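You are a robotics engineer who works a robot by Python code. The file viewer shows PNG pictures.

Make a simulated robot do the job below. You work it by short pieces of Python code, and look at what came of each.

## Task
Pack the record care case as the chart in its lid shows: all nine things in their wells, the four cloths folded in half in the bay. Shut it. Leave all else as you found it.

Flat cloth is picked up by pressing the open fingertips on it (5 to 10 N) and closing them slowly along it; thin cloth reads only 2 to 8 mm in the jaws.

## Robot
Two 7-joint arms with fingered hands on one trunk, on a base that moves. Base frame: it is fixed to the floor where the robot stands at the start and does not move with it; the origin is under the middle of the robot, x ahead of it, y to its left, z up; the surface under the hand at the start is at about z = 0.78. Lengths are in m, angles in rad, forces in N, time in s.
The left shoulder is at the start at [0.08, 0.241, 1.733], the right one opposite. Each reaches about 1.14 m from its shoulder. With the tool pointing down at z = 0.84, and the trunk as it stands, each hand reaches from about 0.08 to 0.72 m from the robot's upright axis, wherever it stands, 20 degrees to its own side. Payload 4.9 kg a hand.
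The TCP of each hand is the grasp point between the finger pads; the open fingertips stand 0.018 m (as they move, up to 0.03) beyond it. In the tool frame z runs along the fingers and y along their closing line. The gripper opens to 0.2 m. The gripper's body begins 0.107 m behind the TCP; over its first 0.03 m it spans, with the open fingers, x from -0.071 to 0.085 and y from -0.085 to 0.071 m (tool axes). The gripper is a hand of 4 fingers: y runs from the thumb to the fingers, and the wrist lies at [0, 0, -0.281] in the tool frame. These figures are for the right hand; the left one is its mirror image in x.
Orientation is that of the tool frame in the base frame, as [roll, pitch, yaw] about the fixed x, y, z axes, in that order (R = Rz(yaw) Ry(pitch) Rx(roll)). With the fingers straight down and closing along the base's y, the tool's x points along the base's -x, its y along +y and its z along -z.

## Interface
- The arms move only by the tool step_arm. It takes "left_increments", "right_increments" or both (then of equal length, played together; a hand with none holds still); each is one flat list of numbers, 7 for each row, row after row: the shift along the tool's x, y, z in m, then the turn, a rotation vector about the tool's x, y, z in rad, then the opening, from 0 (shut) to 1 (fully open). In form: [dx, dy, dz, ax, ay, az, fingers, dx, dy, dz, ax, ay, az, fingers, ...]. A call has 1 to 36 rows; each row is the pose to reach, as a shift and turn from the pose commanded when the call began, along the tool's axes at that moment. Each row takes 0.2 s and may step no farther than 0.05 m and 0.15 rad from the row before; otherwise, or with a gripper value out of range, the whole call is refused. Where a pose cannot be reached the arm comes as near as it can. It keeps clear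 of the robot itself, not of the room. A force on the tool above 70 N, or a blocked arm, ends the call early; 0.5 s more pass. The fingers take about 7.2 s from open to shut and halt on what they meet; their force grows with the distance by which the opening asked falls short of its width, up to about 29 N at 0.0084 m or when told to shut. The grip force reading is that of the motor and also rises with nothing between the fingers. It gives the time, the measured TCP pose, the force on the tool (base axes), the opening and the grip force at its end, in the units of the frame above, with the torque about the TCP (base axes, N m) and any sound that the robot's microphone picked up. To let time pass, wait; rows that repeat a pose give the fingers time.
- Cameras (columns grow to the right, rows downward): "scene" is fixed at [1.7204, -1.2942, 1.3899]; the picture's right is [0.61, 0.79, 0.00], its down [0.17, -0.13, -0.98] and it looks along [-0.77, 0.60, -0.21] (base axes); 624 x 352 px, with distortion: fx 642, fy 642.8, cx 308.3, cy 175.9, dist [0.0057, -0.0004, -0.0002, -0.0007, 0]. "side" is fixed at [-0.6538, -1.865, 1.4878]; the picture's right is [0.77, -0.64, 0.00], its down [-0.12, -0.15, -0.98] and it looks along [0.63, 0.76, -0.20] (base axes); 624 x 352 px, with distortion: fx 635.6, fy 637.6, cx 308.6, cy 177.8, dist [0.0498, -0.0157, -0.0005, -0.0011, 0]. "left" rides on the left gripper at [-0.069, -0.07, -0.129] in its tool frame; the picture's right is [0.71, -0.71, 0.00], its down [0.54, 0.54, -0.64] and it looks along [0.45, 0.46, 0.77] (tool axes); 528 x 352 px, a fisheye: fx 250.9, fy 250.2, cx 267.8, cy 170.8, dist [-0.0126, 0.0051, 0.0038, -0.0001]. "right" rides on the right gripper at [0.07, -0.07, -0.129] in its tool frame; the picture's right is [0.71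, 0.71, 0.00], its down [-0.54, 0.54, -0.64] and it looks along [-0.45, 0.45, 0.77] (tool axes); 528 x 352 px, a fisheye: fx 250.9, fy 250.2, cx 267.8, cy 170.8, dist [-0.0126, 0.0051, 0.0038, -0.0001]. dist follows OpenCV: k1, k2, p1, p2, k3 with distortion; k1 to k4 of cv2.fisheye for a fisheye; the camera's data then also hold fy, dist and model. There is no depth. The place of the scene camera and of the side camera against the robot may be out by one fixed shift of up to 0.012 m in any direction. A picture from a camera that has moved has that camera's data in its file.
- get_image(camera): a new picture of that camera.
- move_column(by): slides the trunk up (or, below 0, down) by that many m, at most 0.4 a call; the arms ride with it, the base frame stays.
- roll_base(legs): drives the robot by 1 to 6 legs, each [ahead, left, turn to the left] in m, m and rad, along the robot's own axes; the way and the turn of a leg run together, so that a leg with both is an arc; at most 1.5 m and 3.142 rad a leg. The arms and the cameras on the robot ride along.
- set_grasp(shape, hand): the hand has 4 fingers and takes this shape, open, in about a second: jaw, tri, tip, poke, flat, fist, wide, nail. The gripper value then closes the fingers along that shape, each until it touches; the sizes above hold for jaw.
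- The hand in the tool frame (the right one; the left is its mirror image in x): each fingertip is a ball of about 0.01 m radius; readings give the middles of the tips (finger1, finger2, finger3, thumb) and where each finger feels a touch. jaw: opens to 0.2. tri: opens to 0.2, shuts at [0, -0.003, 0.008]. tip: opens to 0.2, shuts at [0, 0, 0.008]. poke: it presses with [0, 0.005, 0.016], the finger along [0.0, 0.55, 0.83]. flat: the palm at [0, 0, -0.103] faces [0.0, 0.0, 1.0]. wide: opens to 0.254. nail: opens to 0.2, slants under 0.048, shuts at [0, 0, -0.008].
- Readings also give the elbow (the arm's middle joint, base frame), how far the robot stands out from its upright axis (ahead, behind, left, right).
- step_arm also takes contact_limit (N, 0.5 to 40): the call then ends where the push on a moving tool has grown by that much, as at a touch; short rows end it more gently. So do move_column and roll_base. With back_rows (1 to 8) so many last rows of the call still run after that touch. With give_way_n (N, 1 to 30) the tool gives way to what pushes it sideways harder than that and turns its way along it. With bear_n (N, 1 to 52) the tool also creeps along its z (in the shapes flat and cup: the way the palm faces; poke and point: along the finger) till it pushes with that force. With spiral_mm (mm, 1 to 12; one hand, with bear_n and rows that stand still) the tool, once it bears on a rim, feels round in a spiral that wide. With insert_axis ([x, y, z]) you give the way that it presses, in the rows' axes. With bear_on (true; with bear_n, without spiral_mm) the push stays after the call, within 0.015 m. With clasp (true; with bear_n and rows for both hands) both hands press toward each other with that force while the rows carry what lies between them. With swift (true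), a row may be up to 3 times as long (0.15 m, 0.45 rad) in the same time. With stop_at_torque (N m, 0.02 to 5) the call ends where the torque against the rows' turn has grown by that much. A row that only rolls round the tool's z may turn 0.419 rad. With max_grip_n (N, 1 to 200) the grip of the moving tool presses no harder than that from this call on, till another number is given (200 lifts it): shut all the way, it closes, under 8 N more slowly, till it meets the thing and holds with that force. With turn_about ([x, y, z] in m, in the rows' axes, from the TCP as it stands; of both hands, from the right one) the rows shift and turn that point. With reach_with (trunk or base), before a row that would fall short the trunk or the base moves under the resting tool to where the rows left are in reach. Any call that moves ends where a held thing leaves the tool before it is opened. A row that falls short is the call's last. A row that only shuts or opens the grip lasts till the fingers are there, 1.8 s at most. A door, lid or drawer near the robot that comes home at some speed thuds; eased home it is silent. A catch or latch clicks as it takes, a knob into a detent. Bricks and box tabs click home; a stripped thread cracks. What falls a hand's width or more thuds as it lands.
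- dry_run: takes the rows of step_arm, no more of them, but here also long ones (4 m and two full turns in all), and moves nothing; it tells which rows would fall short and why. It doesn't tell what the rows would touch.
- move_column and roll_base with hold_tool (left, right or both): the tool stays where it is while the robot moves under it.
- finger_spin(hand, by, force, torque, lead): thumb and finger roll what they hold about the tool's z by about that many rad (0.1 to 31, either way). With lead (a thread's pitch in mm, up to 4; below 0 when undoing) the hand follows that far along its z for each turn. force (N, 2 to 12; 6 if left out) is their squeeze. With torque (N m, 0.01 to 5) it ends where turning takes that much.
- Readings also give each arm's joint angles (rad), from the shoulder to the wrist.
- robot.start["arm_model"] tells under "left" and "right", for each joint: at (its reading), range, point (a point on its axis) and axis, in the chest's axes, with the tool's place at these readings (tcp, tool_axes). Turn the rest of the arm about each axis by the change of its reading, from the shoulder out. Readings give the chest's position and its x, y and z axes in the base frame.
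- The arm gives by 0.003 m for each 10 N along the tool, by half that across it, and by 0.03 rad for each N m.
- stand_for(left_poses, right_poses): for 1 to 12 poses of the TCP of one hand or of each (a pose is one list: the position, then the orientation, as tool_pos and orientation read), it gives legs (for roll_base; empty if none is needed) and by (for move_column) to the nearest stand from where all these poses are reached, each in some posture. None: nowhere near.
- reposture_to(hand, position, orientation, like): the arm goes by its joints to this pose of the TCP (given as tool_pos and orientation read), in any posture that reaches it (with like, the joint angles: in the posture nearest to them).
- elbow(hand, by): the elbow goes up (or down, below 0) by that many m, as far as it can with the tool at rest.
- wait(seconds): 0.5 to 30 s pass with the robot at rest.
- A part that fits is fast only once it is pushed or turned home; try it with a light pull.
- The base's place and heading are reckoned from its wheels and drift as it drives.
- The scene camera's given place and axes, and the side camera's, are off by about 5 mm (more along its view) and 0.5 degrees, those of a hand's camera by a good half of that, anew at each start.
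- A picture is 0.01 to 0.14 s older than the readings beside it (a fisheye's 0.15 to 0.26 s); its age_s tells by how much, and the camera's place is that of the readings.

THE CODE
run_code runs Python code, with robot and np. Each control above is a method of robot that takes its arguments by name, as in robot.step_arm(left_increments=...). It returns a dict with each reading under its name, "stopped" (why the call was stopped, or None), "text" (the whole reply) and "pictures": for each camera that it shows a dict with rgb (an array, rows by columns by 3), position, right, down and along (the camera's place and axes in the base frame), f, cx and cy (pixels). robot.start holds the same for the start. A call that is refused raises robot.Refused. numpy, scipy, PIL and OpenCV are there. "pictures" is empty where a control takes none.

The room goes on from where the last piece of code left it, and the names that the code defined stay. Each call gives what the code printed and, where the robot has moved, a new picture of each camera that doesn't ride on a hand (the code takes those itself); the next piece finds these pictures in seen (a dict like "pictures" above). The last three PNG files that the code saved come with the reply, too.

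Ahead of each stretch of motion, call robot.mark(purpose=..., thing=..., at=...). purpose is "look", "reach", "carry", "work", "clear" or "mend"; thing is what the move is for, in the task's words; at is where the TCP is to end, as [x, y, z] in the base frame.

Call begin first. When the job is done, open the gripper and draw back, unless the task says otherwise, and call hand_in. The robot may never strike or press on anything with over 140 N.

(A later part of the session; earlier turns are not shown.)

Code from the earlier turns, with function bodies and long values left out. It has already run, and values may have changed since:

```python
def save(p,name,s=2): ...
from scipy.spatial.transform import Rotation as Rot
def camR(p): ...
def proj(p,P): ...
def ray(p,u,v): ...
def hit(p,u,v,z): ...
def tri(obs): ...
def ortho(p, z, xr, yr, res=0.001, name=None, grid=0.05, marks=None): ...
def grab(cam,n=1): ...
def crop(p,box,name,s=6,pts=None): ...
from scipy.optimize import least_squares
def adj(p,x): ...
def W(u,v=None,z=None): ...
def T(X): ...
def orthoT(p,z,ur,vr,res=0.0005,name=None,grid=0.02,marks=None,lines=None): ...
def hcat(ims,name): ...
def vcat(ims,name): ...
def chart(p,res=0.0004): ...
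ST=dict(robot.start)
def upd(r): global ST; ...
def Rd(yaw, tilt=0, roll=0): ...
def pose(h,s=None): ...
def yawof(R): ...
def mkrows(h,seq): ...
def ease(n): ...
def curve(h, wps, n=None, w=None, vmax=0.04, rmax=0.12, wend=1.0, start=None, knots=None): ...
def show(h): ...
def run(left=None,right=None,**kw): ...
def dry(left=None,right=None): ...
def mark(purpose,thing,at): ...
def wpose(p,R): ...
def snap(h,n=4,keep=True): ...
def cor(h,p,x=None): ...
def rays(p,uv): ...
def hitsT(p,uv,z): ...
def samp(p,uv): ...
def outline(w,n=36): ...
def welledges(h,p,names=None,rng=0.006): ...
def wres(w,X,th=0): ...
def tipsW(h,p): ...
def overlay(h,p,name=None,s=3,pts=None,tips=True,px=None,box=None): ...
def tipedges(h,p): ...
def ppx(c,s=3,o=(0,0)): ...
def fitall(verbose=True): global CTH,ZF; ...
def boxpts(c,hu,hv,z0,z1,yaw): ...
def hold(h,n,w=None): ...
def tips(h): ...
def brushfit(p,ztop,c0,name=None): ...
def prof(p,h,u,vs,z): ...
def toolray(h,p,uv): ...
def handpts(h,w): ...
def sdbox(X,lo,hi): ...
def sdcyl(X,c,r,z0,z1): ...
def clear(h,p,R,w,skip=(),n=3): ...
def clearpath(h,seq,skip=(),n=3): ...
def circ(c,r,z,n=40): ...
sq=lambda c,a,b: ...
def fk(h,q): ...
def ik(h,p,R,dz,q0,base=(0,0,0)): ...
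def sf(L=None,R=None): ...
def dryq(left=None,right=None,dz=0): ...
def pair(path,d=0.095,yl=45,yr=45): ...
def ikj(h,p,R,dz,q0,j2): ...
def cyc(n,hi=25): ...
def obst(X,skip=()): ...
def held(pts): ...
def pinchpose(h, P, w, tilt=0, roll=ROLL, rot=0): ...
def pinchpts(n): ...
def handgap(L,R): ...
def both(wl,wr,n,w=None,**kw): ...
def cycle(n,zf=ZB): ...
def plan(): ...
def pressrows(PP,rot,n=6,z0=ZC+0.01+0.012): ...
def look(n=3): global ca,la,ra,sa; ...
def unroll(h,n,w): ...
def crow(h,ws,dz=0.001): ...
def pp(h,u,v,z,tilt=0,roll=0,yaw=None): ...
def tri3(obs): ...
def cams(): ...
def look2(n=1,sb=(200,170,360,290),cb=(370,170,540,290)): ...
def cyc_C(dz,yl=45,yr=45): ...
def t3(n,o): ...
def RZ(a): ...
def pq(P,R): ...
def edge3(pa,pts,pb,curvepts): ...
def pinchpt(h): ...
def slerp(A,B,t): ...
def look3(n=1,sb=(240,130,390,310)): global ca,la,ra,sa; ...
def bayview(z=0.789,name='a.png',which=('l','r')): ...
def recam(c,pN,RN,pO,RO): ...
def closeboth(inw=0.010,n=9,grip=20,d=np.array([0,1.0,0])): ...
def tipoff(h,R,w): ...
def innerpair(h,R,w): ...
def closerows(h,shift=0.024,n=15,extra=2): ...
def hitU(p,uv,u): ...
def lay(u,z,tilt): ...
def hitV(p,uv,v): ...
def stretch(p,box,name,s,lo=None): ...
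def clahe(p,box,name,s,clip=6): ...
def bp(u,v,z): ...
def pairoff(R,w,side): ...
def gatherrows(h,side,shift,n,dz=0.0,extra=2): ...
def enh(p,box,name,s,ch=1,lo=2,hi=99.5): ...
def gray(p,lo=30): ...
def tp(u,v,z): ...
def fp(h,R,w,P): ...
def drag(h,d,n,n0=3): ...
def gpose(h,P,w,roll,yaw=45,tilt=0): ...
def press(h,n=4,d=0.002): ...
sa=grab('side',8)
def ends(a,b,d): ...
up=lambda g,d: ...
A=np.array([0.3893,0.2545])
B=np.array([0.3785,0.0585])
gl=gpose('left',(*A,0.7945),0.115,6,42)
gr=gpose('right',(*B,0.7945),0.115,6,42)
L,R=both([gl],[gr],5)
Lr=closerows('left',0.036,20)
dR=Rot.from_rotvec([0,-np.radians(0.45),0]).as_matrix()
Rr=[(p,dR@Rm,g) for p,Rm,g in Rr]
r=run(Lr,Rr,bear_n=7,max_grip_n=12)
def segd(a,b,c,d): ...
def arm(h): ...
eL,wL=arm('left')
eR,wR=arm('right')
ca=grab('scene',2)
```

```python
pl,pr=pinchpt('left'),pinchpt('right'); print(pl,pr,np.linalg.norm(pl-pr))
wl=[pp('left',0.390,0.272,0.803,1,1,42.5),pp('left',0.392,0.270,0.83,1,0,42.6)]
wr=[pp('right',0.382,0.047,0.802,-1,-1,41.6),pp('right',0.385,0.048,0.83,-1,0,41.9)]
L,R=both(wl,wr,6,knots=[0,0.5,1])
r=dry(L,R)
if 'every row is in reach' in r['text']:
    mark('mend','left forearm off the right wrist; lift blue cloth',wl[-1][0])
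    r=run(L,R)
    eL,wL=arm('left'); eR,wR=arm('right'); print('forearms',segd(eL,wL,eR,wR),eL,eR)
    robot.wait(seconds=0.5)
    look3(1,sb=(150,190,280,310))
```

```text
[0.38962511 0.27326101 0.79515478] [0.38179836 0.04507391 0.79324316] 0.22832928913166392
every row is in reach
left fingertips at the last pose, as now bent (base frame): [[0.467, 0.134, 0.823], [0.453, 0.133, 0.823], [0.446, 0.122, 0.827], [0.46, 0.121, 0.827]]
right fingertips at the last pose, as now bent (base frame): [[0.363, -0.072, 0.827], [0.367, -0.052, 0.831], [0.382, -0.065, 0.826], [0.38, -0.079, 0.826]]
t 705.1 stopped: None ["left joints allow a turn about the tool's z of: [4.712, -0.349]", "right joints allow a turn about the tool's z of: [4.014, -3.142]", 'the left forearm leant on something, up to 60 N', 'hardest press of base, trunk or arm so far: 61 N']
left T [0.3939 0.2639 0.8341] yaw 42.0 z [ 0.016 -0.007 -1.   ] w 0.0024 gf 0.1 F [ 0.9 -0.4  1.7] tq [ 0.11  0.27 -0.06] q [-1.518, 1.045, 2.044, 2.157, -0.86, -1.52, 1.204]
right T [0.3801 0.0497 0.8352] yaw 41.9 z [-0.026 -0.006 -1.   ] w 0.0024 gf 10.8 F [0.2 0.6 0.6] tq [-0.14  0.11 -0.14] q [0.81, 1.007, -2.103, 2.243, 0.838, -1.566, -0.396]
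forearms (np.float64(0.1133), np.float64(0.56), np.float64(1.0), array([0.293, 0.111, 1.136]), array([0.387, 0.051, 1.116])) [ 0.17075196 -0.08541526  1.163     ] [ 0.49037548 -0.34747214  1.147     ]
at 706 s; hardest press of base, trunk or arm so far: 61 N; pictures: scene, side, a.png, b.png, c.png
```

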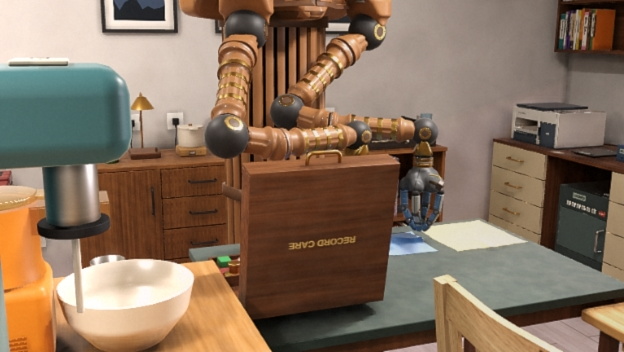

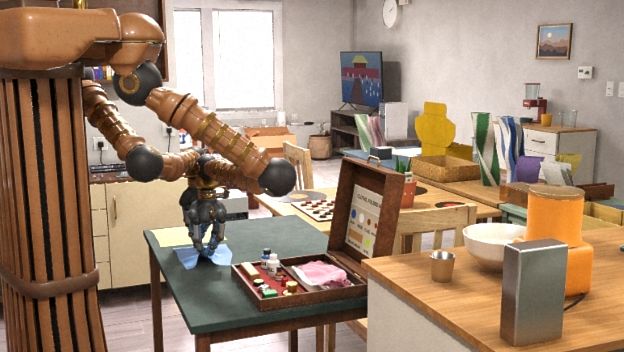

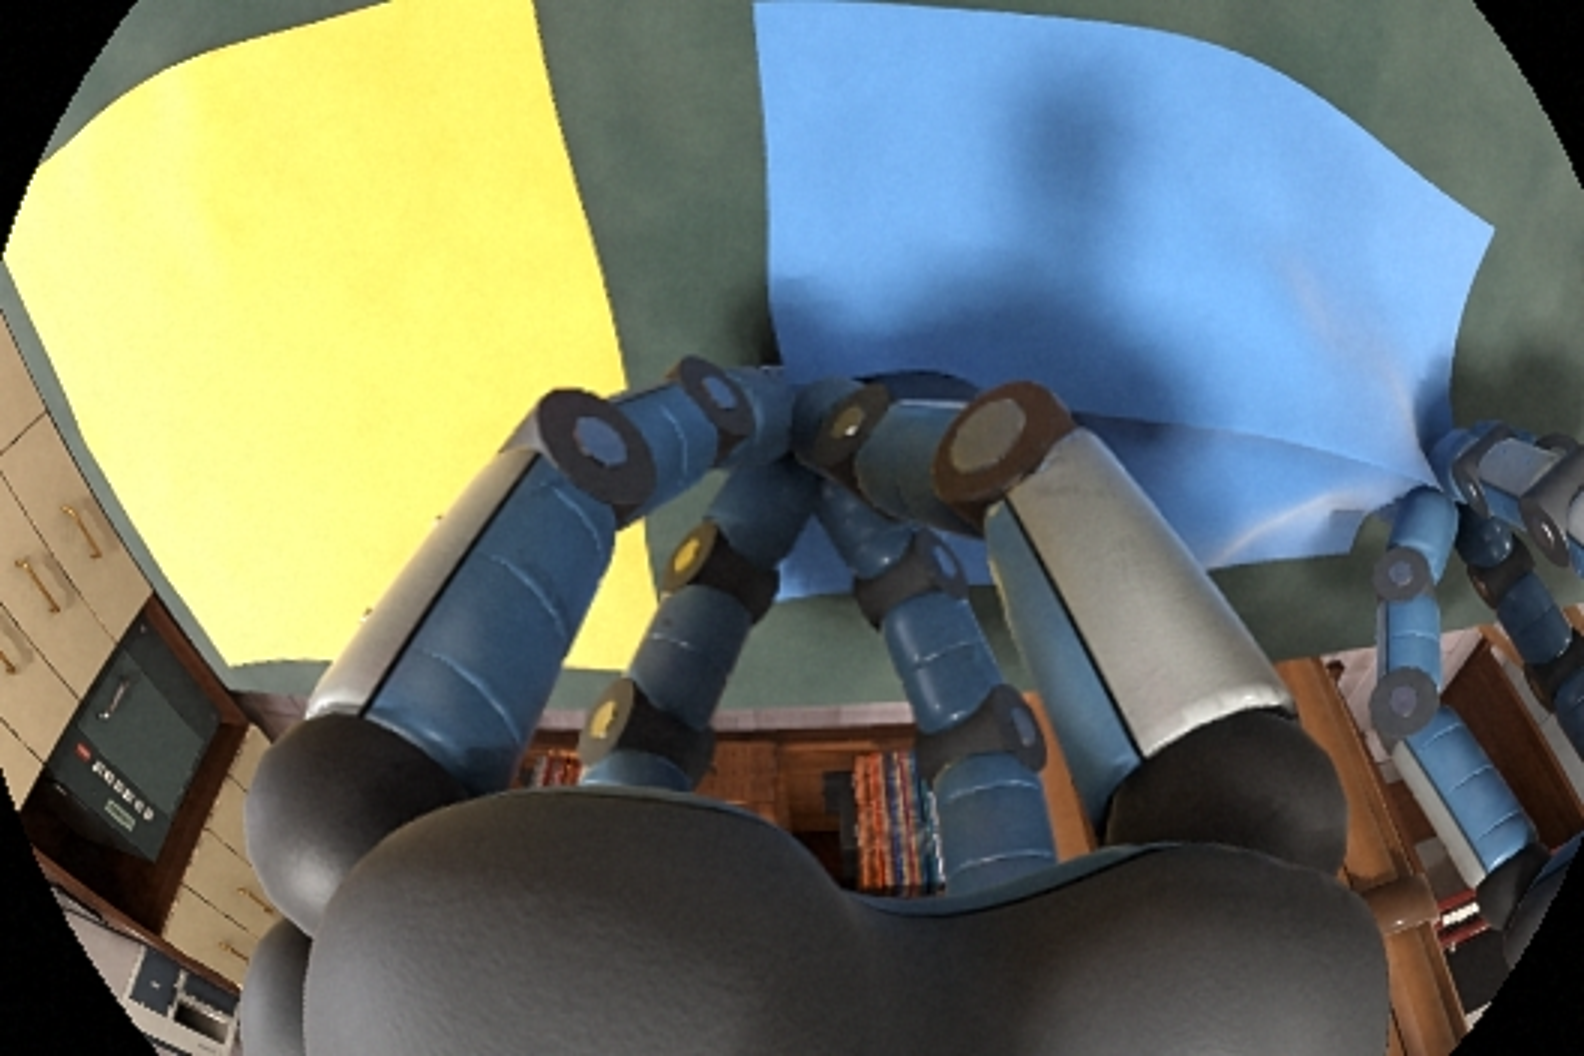

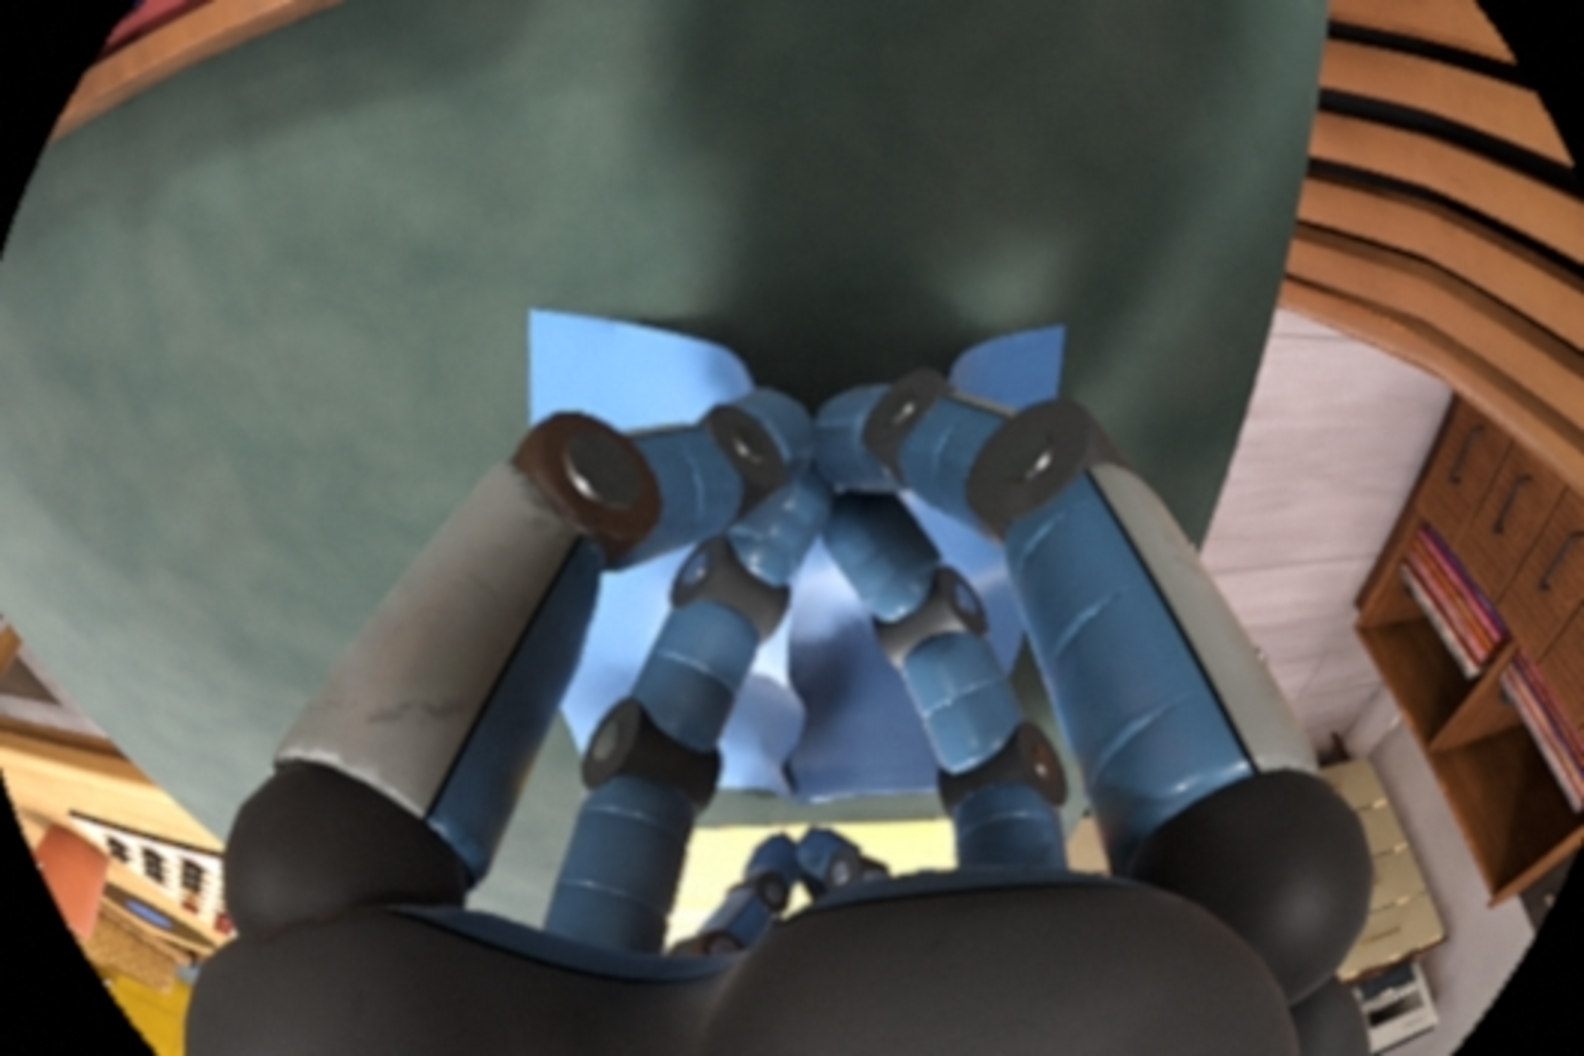

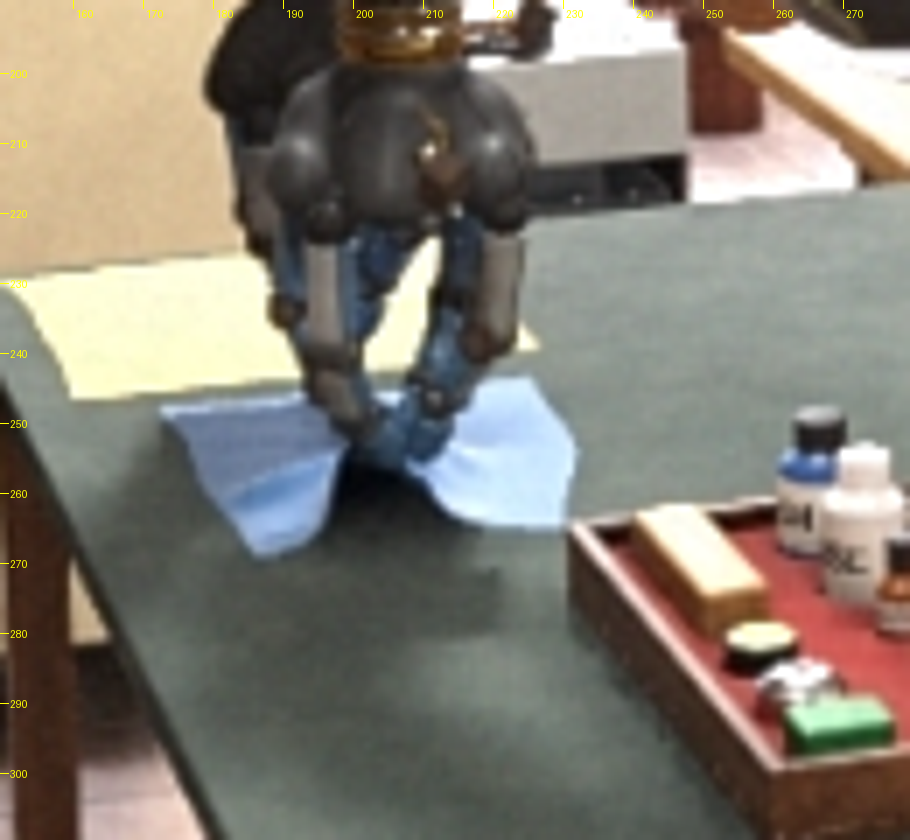

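```python
am=robot.start['arm_model']
for h in ('left','right'):
    print(h, {k:(v if k not in('joints',) else None) for k,v in am[h].items()} if isinstance(am[h],dict) else am[h])
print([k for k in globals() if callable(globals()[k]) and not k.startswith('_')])
r=robot.wait(seconds=0.5); print(r['text'])
```

```text
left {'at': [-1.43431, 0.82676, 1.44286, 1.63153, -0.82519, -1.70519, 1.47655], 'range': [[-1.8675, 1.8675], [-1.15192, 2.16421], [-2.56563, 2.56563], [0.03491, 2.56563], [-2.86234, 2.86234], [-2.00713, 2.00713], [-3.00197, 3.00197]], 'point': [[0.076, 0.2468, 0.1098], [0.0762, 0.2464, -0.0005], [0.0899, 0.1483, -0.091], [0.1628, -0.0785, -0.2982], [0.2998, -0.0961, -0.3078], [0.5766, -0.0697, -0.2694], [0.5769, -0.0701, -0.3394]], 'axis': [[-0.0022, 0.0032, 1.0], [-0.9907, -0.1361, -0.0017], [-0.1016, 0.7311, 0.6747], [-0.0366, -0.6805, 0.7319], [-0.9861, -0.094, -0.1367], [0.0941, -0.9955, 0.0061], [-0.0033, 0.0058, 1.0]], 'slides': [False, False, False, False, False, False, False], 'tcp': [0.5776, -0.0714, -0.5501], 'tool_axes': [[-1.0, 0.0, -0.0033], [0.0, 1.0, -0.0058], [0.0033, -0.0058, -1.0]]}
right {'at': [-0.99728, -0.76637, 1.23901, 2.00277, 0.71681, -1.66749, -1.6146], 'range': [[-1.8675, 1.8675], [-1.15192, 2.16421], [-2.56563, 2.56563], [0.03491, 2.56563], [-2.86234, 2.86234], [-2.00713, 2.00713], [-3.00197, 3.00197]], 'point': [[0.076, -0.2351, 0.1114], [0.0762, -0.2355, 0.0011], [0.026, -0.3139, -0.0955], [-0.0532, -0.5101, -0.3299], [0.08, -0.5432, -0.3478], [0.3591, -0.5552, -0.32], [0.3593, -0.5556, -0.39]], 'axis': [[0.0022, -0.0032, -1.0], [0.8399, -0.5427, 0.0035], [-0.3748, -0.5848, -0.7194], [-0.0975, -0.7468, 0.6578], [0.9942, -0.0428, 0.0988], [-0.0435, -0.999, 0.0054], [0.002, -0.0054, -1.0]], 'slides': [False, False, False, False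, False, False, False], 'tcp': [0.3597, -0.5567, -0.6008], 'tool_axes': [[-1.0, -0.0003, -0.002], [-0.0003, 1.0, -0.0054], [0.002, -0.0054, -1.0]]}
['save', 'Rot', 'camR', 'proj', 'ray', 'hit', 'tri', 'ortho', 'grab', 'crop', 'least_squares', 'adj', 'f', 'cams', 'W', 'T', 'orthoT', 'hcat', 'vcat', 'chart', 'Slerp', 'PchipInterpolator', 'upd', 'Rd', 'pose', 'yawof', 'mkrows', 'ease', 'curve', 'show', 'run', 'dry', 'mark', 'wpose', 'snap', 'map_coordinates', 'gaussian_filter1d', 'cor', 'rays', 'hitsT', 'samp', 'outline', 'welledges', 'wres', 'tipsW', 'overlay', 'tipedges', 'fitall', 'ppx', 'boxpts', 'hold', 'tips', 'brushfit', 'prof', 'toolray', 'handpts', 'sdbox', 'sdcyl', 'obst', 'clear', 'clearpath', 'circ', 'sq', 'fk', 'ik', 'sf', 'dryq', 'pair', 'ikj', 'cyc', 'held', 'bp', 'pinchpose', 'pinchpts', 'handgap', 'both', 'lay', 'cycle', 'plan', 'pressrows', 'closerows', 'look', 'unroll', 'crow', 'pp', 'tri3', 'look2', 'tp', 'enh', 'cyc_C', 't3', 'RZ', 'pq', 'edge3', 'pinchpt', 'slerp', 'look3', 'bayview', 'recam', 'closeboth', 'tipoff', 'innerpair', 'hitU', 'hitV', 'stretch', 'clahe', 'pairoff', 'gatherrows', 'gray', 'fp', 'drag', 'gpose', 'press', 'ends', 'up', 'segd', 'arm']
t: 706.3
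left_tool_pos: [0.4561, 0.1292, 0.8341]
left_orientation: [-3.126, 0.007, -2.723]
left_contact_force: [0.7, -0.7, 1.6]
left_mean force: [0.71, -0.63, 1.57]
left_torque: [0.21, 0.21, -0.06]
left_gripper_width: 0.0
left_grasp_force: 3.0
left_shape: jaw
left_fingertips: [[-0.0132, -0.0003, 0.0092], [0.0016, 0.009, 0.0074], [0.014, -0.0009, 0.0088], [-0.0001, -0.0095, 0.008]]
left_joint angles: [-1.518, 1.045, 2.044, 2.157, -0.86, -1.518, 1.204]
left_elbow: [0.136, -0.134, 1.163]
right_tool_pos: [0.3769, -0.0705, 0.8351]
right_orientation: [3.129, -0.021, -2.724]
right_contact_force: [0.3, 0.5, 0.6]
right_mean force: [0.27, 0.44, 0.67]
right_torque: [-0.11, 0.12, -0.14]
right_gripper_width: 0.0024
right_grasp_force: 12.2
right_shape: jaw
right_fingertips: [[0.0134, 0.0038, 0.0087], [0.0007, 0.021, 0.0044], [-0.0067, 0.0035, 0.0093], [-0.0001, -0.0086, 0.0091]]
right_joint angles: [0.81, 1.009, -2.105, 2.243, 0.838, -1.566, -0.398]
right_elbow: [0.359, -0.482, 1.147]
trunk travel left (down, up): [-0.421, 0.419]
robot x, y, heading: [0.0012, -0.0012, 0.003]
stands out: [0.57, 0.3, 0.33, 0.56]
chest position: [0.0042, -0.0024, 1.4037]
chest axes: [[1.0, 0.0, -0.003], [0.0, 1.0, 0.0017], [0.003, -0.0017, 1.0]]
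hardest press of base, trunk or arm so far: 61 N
at 706 s; hardest press of base, trunk or arm so far: 61 N; pictures: scene, side
```

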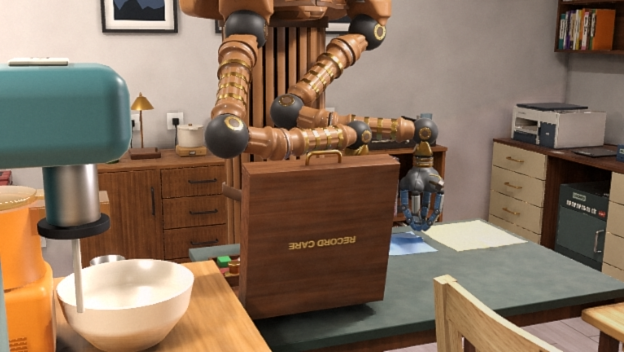

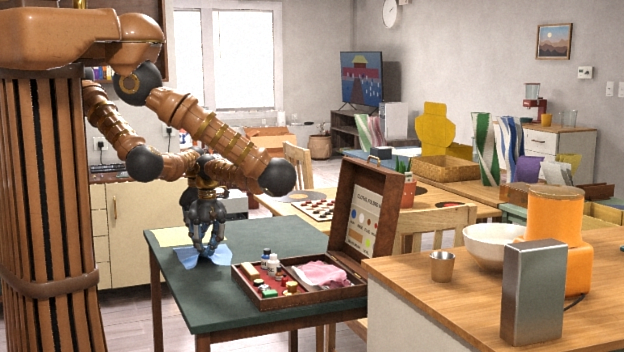

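```python
def fkall(h,q,dz=0):
    m=am[h]; Rr=np.eye(3); t=np.zeros(3); pts=[]
    for i in range(7):
        a=np.array(m['axis'][i]); a=a/np.linalg.norm(a); c=np.array(m['point'][i])
        pts.append(Rr@c+t)
        Ri=Rot.from_rotvec(a*(q[i]-m['at'][i])).as_matrix(); ti=c-Ri@c
        t=Rr@ti+t; Rr=Rr@Ri
    tcp=Rr@np.array(m['tcp'])+t; Rt=Rr@np.array(m['tool_axes']).T
    C=np.array(ST['chest position'])+[0,0,dz]; CA=np.array(ST['chest axes']).T
    Wm=np.array([T(e) for e in np.eye(3)]).T
    return np.array([T(C+CA@p) for p in pts]),T(C+CA@tcp),Wm@CA@Rt
for h in ('left','right'):
    P,tcp,Rt=fkall(h,ST[h+'_joint angles']); print(h,P.round(3).tolist(),tcp.round(3),pose(h)[0].round(3),Rot.from_matrix(Rt.T@pose(h)[1]).magnitude(),T(np.array(ST[h+'_elbow'])).round(3))
```

```text
left [[0.001, 0.257, 1.514], [0.001, 0.257, 1.403], [0.043, 0.149, 1.336], [0.171, -0.082, 1.163], [0.258, 0.02, 1.13], [0.385, 0.27, 1.115], [0.387, 0.269, 1.045]] [0.39  0.267 0.835] [0.394 0.264 0.834] 0.00526486963923518 [ 0.171 -0.085  1.163]
right [[0.15, -0.201, 1.514], [0.15, -0.201, 1.404], [0.25, -0.255, 1.333], [0.49, -0.345, 1.148], [0.475, -0.21, 1.119], [0.382, 0.055, 1.118], [0.381, 0.054, 1.048]] [0.376 0.053 0.837] [0.38  0.05  0.835] 0.003840540152465286 [ 0.49  -0.347  1.147]
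at 706 s; hardest press of base, trunk or arm so far: 61 N; pictures: none, as the robot has not moved
```

```python
def ikq(h,p,Rm,dz,q0,fix=None):
    rg=np.array(am[h]['range'])
    def f(q):
        P,a,b=fkall(h,q,dz); e=[(a-p)*100,Rot.from_matrix(b.T@Rm).as_rotvec()*30]
        e.append((q-q0)*0.03 if fix is None else [(q[fix[0]]-fix[1])*3])
        return np.concatenate(e)
    s=least_squares(f,np.clip(q0,rg[:,0]+.06,rg[:,1]-.06),bounds=(rg[:,0]+.05,rg[:,1]-.05)); P,a,b=fkall(h,s.x,dz)
    return s.x,np.linalg.norm(a-p)+0.1*Rot.from_matrix(b.T@Rm).magnitude(),P
def armgap(PL,PR):
    return min(segd(PL[i],PL[i+1],PR[j],PR[j+1])[0] for i in (2,3,4,5) for j in (2,3,4,5))
qL=np.array(ST['left_joint angles']); qR=np.array(ST['right_joint angles'])
pL=pp('left',0.39,0.262,0.795,0,6,42); pR=pp('right',0.382,0.047,0.795,0,0,42)
for dz in (0,0.1):
    qr,e,PR=ikq('right',*pR,dz,qR)
    print('dz',dz,'right',qr.round(2),e)
    q=qL.copy()
    for j1 in np.arange(-1.6,1.9,0.3):
        q,e,PL=ikq('left',*pL,dz,q,(0,j1))
        print(' ',q.round(2),'err %.4f'%e,'elbow',PL[3].round(3),'gap %.3f'%armgap(PL,PR),'col %.3f'%np.hypot(*PL[3][:2]))
print('mirror branch')
for dz in (0,0.1):
    qr,e,PR=ikq('right',*pR,dz,qR)
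    q=np.array([0.8,1.0,-2.1,2.2,0.84,-1.57,-0.4])
    for j1 in np.arange(1.5,-0.5,-0.3):
        q,e,PL=ikq('left',*pL,dz,q,(0,j1))
        print(' ',q.round(2),'err %.4f'%e,'elbow',PL[3].round(3),'gap %.3f'%armgap(PL,PR),'col %.3f'%np.hypot(*PL[3][:2]))
```

```text
dz 0 right [ 0.83  1.   -2.17  2.19  0.77 -1.5  -0.42] 5.4595545045484384e-08
  [-1.6   1.03  2.09  2.09 -0.91 -1.37  1.32] err 0.0000 elbow [ 0.141 -0.091  1.157] gap 0.096 col 0.168
  [-1.3   1.43  2.31  2.09 -1.05 -0.93  1.01] err 0.0000 elbow [ 0.269 -0.092  1.312] gap 0.099 col 0.284
  [-1.06  1.64  2.52  2.09 -1.05 -0.64  0.77] err 0.0002 elbow [ 0.347 -0.03   1.401] gap 0.136 col 0.348
  [-1.06  1.64  2.52  2.09 -1.05 -0.64  0.77] err 0.0012 elbow [ 0.348 -0.028  1.401] gap 0.137 col 0.349
  [-1.05  1.64  2.52  2.08 -1.06 -0.64  0.77] err 0.0023 elbow [ 0.349 -0.027  1.402] gap 0.138 col 0.350
  [-1.05  1.64  2.52  2.08 -1.06 -0.64  0.76] err 0.0033 elbow [ 0.35  -0.025  1.402] gap 0.140 col 0.351
  [-1.04  1.64  2.52  2.08 -1.06 -0.64  0.76] err 0.0043 elbow [ 0.352 -0.024  1.403] gap 0.141 col 0.352
  [-1.04  1.64  2.52  2.08 -1.07 -0.64  0.76] err 0.0053 elbow [ 0.353 -0.022  1.403] gap 0.142 col 0.353
  [-1.04  1.65  2.52  2.08 -1.07 -0.64  0.76] err 0.0063 elbow [ 0.354 -0.021  1.404] gap 0.143 col 0.354
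  [-1.03  1.65  2.52  2.08 -1.08 -0.64  0.76] err 0.0073 elbow [ 0.355 -0.019  1.404] gap 0.144 col 0.356
  [-1.03  1.65  2.52  2.08 -1.08 -0.64  0.76] err 0.0083 elbow [ 0.356 -0.018  1.405] gap 0.146 col 0.357
  [-1.02  1.65  2.52  2.08 -1.08 -0.64  0.76] err 0.0093 elbow [ 0.357 -0.017  1.405] gap 0.147 col 0.358
dz 0.1 right [ 0.82  0.92 -2.28  1.98  0.67 -1.33 -0.46] 1.5978650761147752e-07
  [-1.6   0.92  2.18  1.88 -0.81 -1.23  1.4 ] err 0.0000 elbow [ 0.13  -0.063  1.216] gap 0.112 col 0.144
  [-1.3   1.24  2.37  1.88 -0.95 -0.89  1.08] err 0.0000 elbow [ 0.253 -0.072  1.33 ] gap 0.109 col 0.263
  [-1.11  1.39  2.52  1.88 -0.97 -0.69  0.88] err 0.0004 elbow [ 0.321 -0.037  1.39 ] gap 0.130 col 0.324
  [-1.11  1.39  2.52  1.88 -0.97 -0.69  0.88] err 0.0016 elbow [ 0.323 -0.035  1.391] gap 0.131 col 0.325
  [-1.1   1.39  2.52  1.88 -0.98 -0.69  0.88] err 0.0027 elbow [ 0.325 -0.034  1.392] gap 0.133 col 0.326
  [-1.1   1.39  2.52  1.88 -0.98 -0.69  0.88] err 0.0038 elbow [ 0.326 -0.032  1.392] gap 0.134 col 0.328
  [-1.09  1.4   2.52  1.88 -0.99 -0.69  0.88] err 0.0049 elbow [ 0.328 -0.031  1.393] gap 0.135 col 0.329
  [-1.09  1.4   2.52  1.87 -0.99 -0.69  0.88] err 0.0060 elbow [ 0.329 -0.029  1.393] gap 0.136 col 0.331
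  [-1.08  1.4   2.52  1.87 -1.   -0.69  0.87] err 0.0071 elbow [ 0.331 -0.027  1.394] gap 0.137 col 0.332
  [-1.08  1.4   2.52  1.87 -1.   -0.69  0.87] err 0.0081 elbow [ 0.332 -0.026  1.394] gap 0.138 col 0.333
  [-1.07  1.4   2.52  1.87 -1.   -0.69  0.87] err 0.0092 elbow [ 0.334 -0.024  1.395] gap 0.140 col 0.335
  [-1.07  1.4   2.52  1.87 -1.01 -0.69  0.87] err 0.0103 elbow [ 0.335 -0.023  1.395] gap 0.141 col 0.336
mirror branch
  [ 0.92  0.92 -2.05  2.09  0.73 -1.64 -2.95] err 0.0020 elbow [0.148 0.57  1.117] gap 0.186 col 0.589
  [ 0.92  0.92 -2.05  2.09  0.73 -1.64 -2.95] err 0.0010 elbow [0.15  0.57  1.118] gap 0.186 col 0.590
  [ 0.9   0.95 -2.05  2.09  0.75 -1.63 -2.93] err 0.0000 elbow [0.158 0.573 1.126] gap 0.185 col 0.595
  [ 0.6   1.36 -2.27  2.09  0.97 -1.22 -2.58] err 0.0000 elbow [0.29  0.58  1.285] gap 0.185 col 0.648
  [ 0.31  1.64 -2.52  2.09  1.06 -0.85 -2.32] err 0.0000 elbow [0.38  0.499 1.4  ] gap 0.185 col 0.627
  [ 0.3   1.64 -2.52  2.09  1.06 -0.85 -2.32] err 0.0011 elbow [0.381 0.497 1.4  ] gap 0.184 col 0.626
  [ 0.3   1.64 -2.52  2.08  1.06 -0.85 -2.32] err 0.0021 elbow [0.382 0.495 1.4  ] gap 0.183 col 0.625
  [ 0.88  0.89 -2.17  1.89  0.65 -1.44 -2.95] err 0.0024 elbow [0.154 0.554 1.203] gap 0.186 col 0.575
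  [ 0.88  0.89 -2.17  1.89  0.66 -1.43 -2.95] err 0.0012 elbow [0.156 0.554 1.204] gap 0.185 col 0.575
  [ 0.87  0.9  -2.17  1.88  0.67 -1.43 -2.95] err 0.0001 elbow [0.159 0.554 1.205] gap 0.185 col 0.576
  [ 0.6   1.19 -2.33  1.88  0.85 -1.16 -2.65] err 0.0000 elbow [0.271 0.559 1.309] gap 0.185 col 0.621
  [ 0.36  1.39 -2.52  1.88  0.94 -0.9  -2.41] err 0.0002 elbow [0.355 0.509 1.389] gap 0.185 col 0.620
  [ 0.35  1.39 -2.52  1.88  0.95 -0.9  -2.41] err 0.0013 elbow [0.357 0.507 1.39 ] gap 0.184 col 0.620
  [ 0.35  1.39 -2.52  1.88  0.95 -0.9  -2.41] err 0.0025 elbow [0.358 0.505 1.39 ] gap 0.182 col 0.619
at 706 s; hardest press of base, trunk or arm so far: 61 N; pictures: none, as the robot has not moved
```

```python
PL,_,_=fkall('left',[-1.595,1.011,2.086,2.1,-0.892,-1.377,1.316]); PR,_,_=fkall('right',[0.735,0.976,-2.128,2.152,0.803,-1.616,-0.367]); print('gap at contact',armgap(PL,PR))
PL,_,_=fkall('left',[-1.525,0.972,2.063,2.094,-0.862,-1.429,1.25]); PR,_,_=fkall('right',[0.827,1.014,-2.194,2.215,0.796,-1.58,-0.386]); print('gap before gather',armgap(PL,PR))
PL,_,_=fkall('left',qL); PR,_,_=fkall('right',qR); print('gap now',armgap(PL,PR))
la=snap('left',3,keep=False); ra=snap('right',3,keep=False); sa=grab('side',3); ca=grab('scene',3)
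cl,cr,cs,cc=cams()
print('side corners at gather',hitsT(cs,[(181.5,269),(235,263.5),(171.5,247.5),(223,244.5)],0.781).round(3))
print('now',hitsT(cr,[(530/3,308/3),(1063/3,326/3)],0.781).round(3),hitsT(cl,[(754/3,3/3),(776/3,603/3),(770/3,365/3),(1493/3,229/3),(1349/3,552/3)],0.781).round(3))
ims=[orthoT(c,0.781,(0.23,0.55),(-0.02,0.34),0.0005) for c in (cl,cr)]
hcat(ims,'a.png')
crop(ra,(190,120,360,300),'b.png',6); crop(ca,(380,200,470,270),'c.png',12)
```

```text
gap at contact 0.08
gap before gather 0.1027
gap now 0.095
side corners at gather [[0.277 0.022 0.781]
 [0.461 0.017 0.781]
 [0.284 0.272 0.781]
 [0.474 0.244 0.781]]
now [[0.45  0.024 0.781]
 [0.304 0.039 0.781]] [[0.492 0.268 0.781]
 [0.299 0.277 0.781]
 [0.394 0.272 0.781]
 [0.449 0.025 0.781]
 [0.304 0.038 0.781]]
at 706 s; hardest press of base, trunk or arm so far: 61 N; pictures: a.png, b.png, c.png
```

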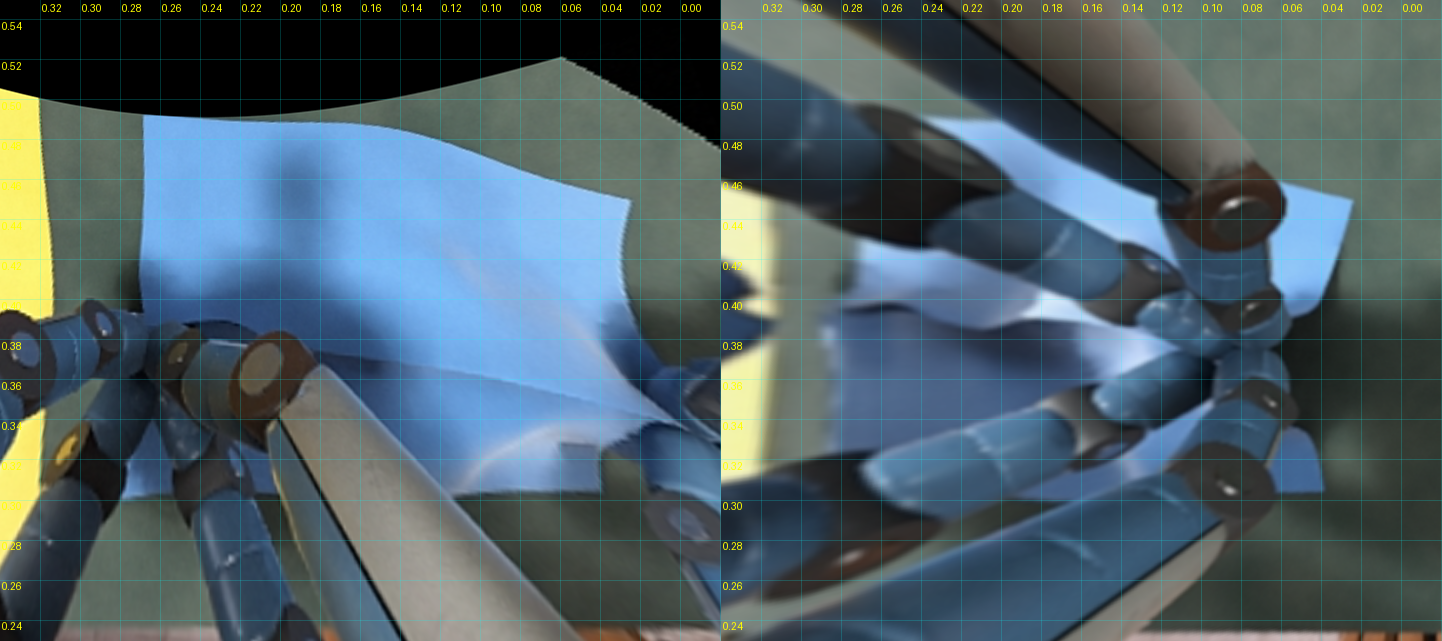

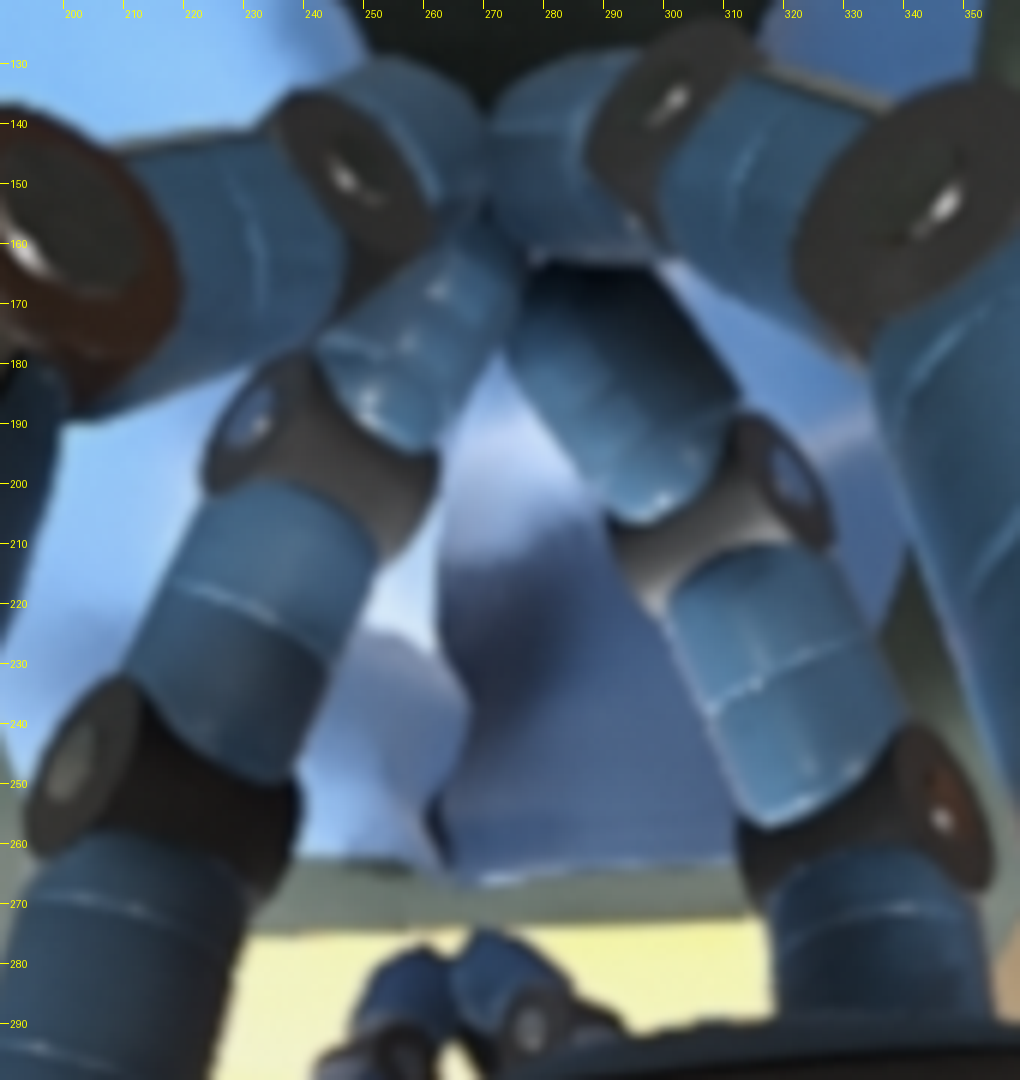

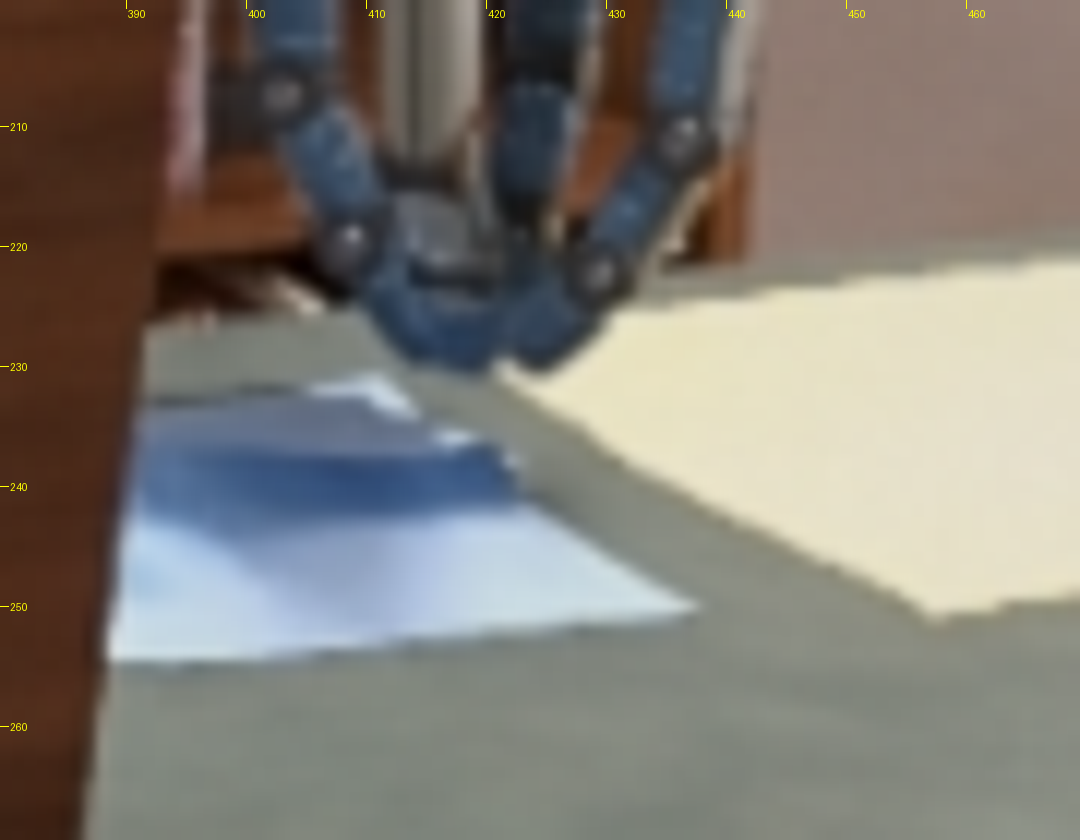

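```python
pr=pinchpt('right'); print(pr)
Rr=pp('right',0.384,0.05,0.822,-8,6,41.9)
w0=0.06
A=np.array([0.394,0.243])
g1=gpose('left',(*A,0.822),w0,6,42); g2=gpose('left',(*A,0.7955),w0,6,42)
gend=(g2[0]+[0,-0.019,0],g2[1])
qr,e,PR=ikq('right',*Rr,0,qR)
for g in (g1,g2,gend):
    q,e,PL=ikq('left',*g,0,qL); print(q.round(2),e,armgap(PL,PR))
L,R=both([g1,g2],[(Rr[0],Rr[1]),(Rr[0],Rr[1])],12,knots=[0,0.6,1])
L=[(p,Rm,w0/0.2) for p,Rm,g in L]; R=[(p,Rm,0.0) for p,Rm,g in R]
L=hold('left',3,w0)+L; R=R+[R[-1]]*3
print(handgap(L,R)); clearpath('right',R)
r=dry(L,R)
if 'every row is in reach' in r['text']:
    mark('mend','blue cloth: grip its left end anew',g2[0])
    r=run(L,R)
    PL,_,_=fkall('left',ST['left_joint angles']); PR,_,_=fkall('right',ST['right_joint angles']); print('gap now',armgap(PL,PR))
    robot.wait(seconds=0.5)
    look3(1,sb=(150,190,280,310)); ca=grab('scene',2); crop(ca,(380,200,470,270),'c.png',12)
```

```text
[0.37994201 0.04965636 0.82720275]
[-1.58  1.03  2.03  2.13 -0.94 -1.43  1.3 ] 7.037907339090205e-08 0.1425
[-1.58  1.01  2.06  2.08 -0.91 -1.39  1.32] 8.760846391469464e-08 0.1414
[-1.61  1.03  2.07  2.08 -0.92 -1.37  1.35] 1.089143408567525e-07 0.1364
(0.0915, 0)
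clear [('front', (0.0731, 6)), ('lwall', (0.0731, 6)), ('foam', (0.0814, 6))]
every row is in reach
left fingertips at the last pose, as now bent (base frame): [[0.472, 0.141, 0.798], [0.455, 0.143, 0.799], [0.448, 0.129, 0.796], [0.464, 0.127, 0.797]]
right fingertips at the last pose, as now bent (base frame): [[0.367, -0.073, 0.822], [0.372, -0.053, 0.829], [0.386, -0.066, 0.821], [0.384, -0.079, 0.82]]
t 709.7 stopped: None ["left joints allow a turn about the tool's z of: [4.538, -2.269]", "right joints allow a turn about the tool's z of: [4.189, -3.142]", 'hardest press of base, trunk or arm so far: 61 N']
left T [0.3959 0.2704 0.8061] yaw 41.9 z [ 0.001  0.104 -0.995] w 0.0612 gf 0.1 F [-0.4  0.1  0.8] tq [ 0.02 -0.09  0.25] q [-1.578, 1.014, 2.07, 2.093, -0.899, -1.391, 1.304]
right T [0.3849 0.049  0.8297] yaw 41.7 z [-0.137  0.108 -0.985] w 0.0024 gf 12.3 F [-0.6  0.2  1.1] tq [-0.14 -0.1   0.  ] q [0.935, 1.016, -2.115, 2.217, 0.927, -1.405, -0.539]
gap now 0.1395
at 710 s; hardest press of base, trunk or arm so far: 61 N; pictures: scene, side, a.png, b.png, c.png
```

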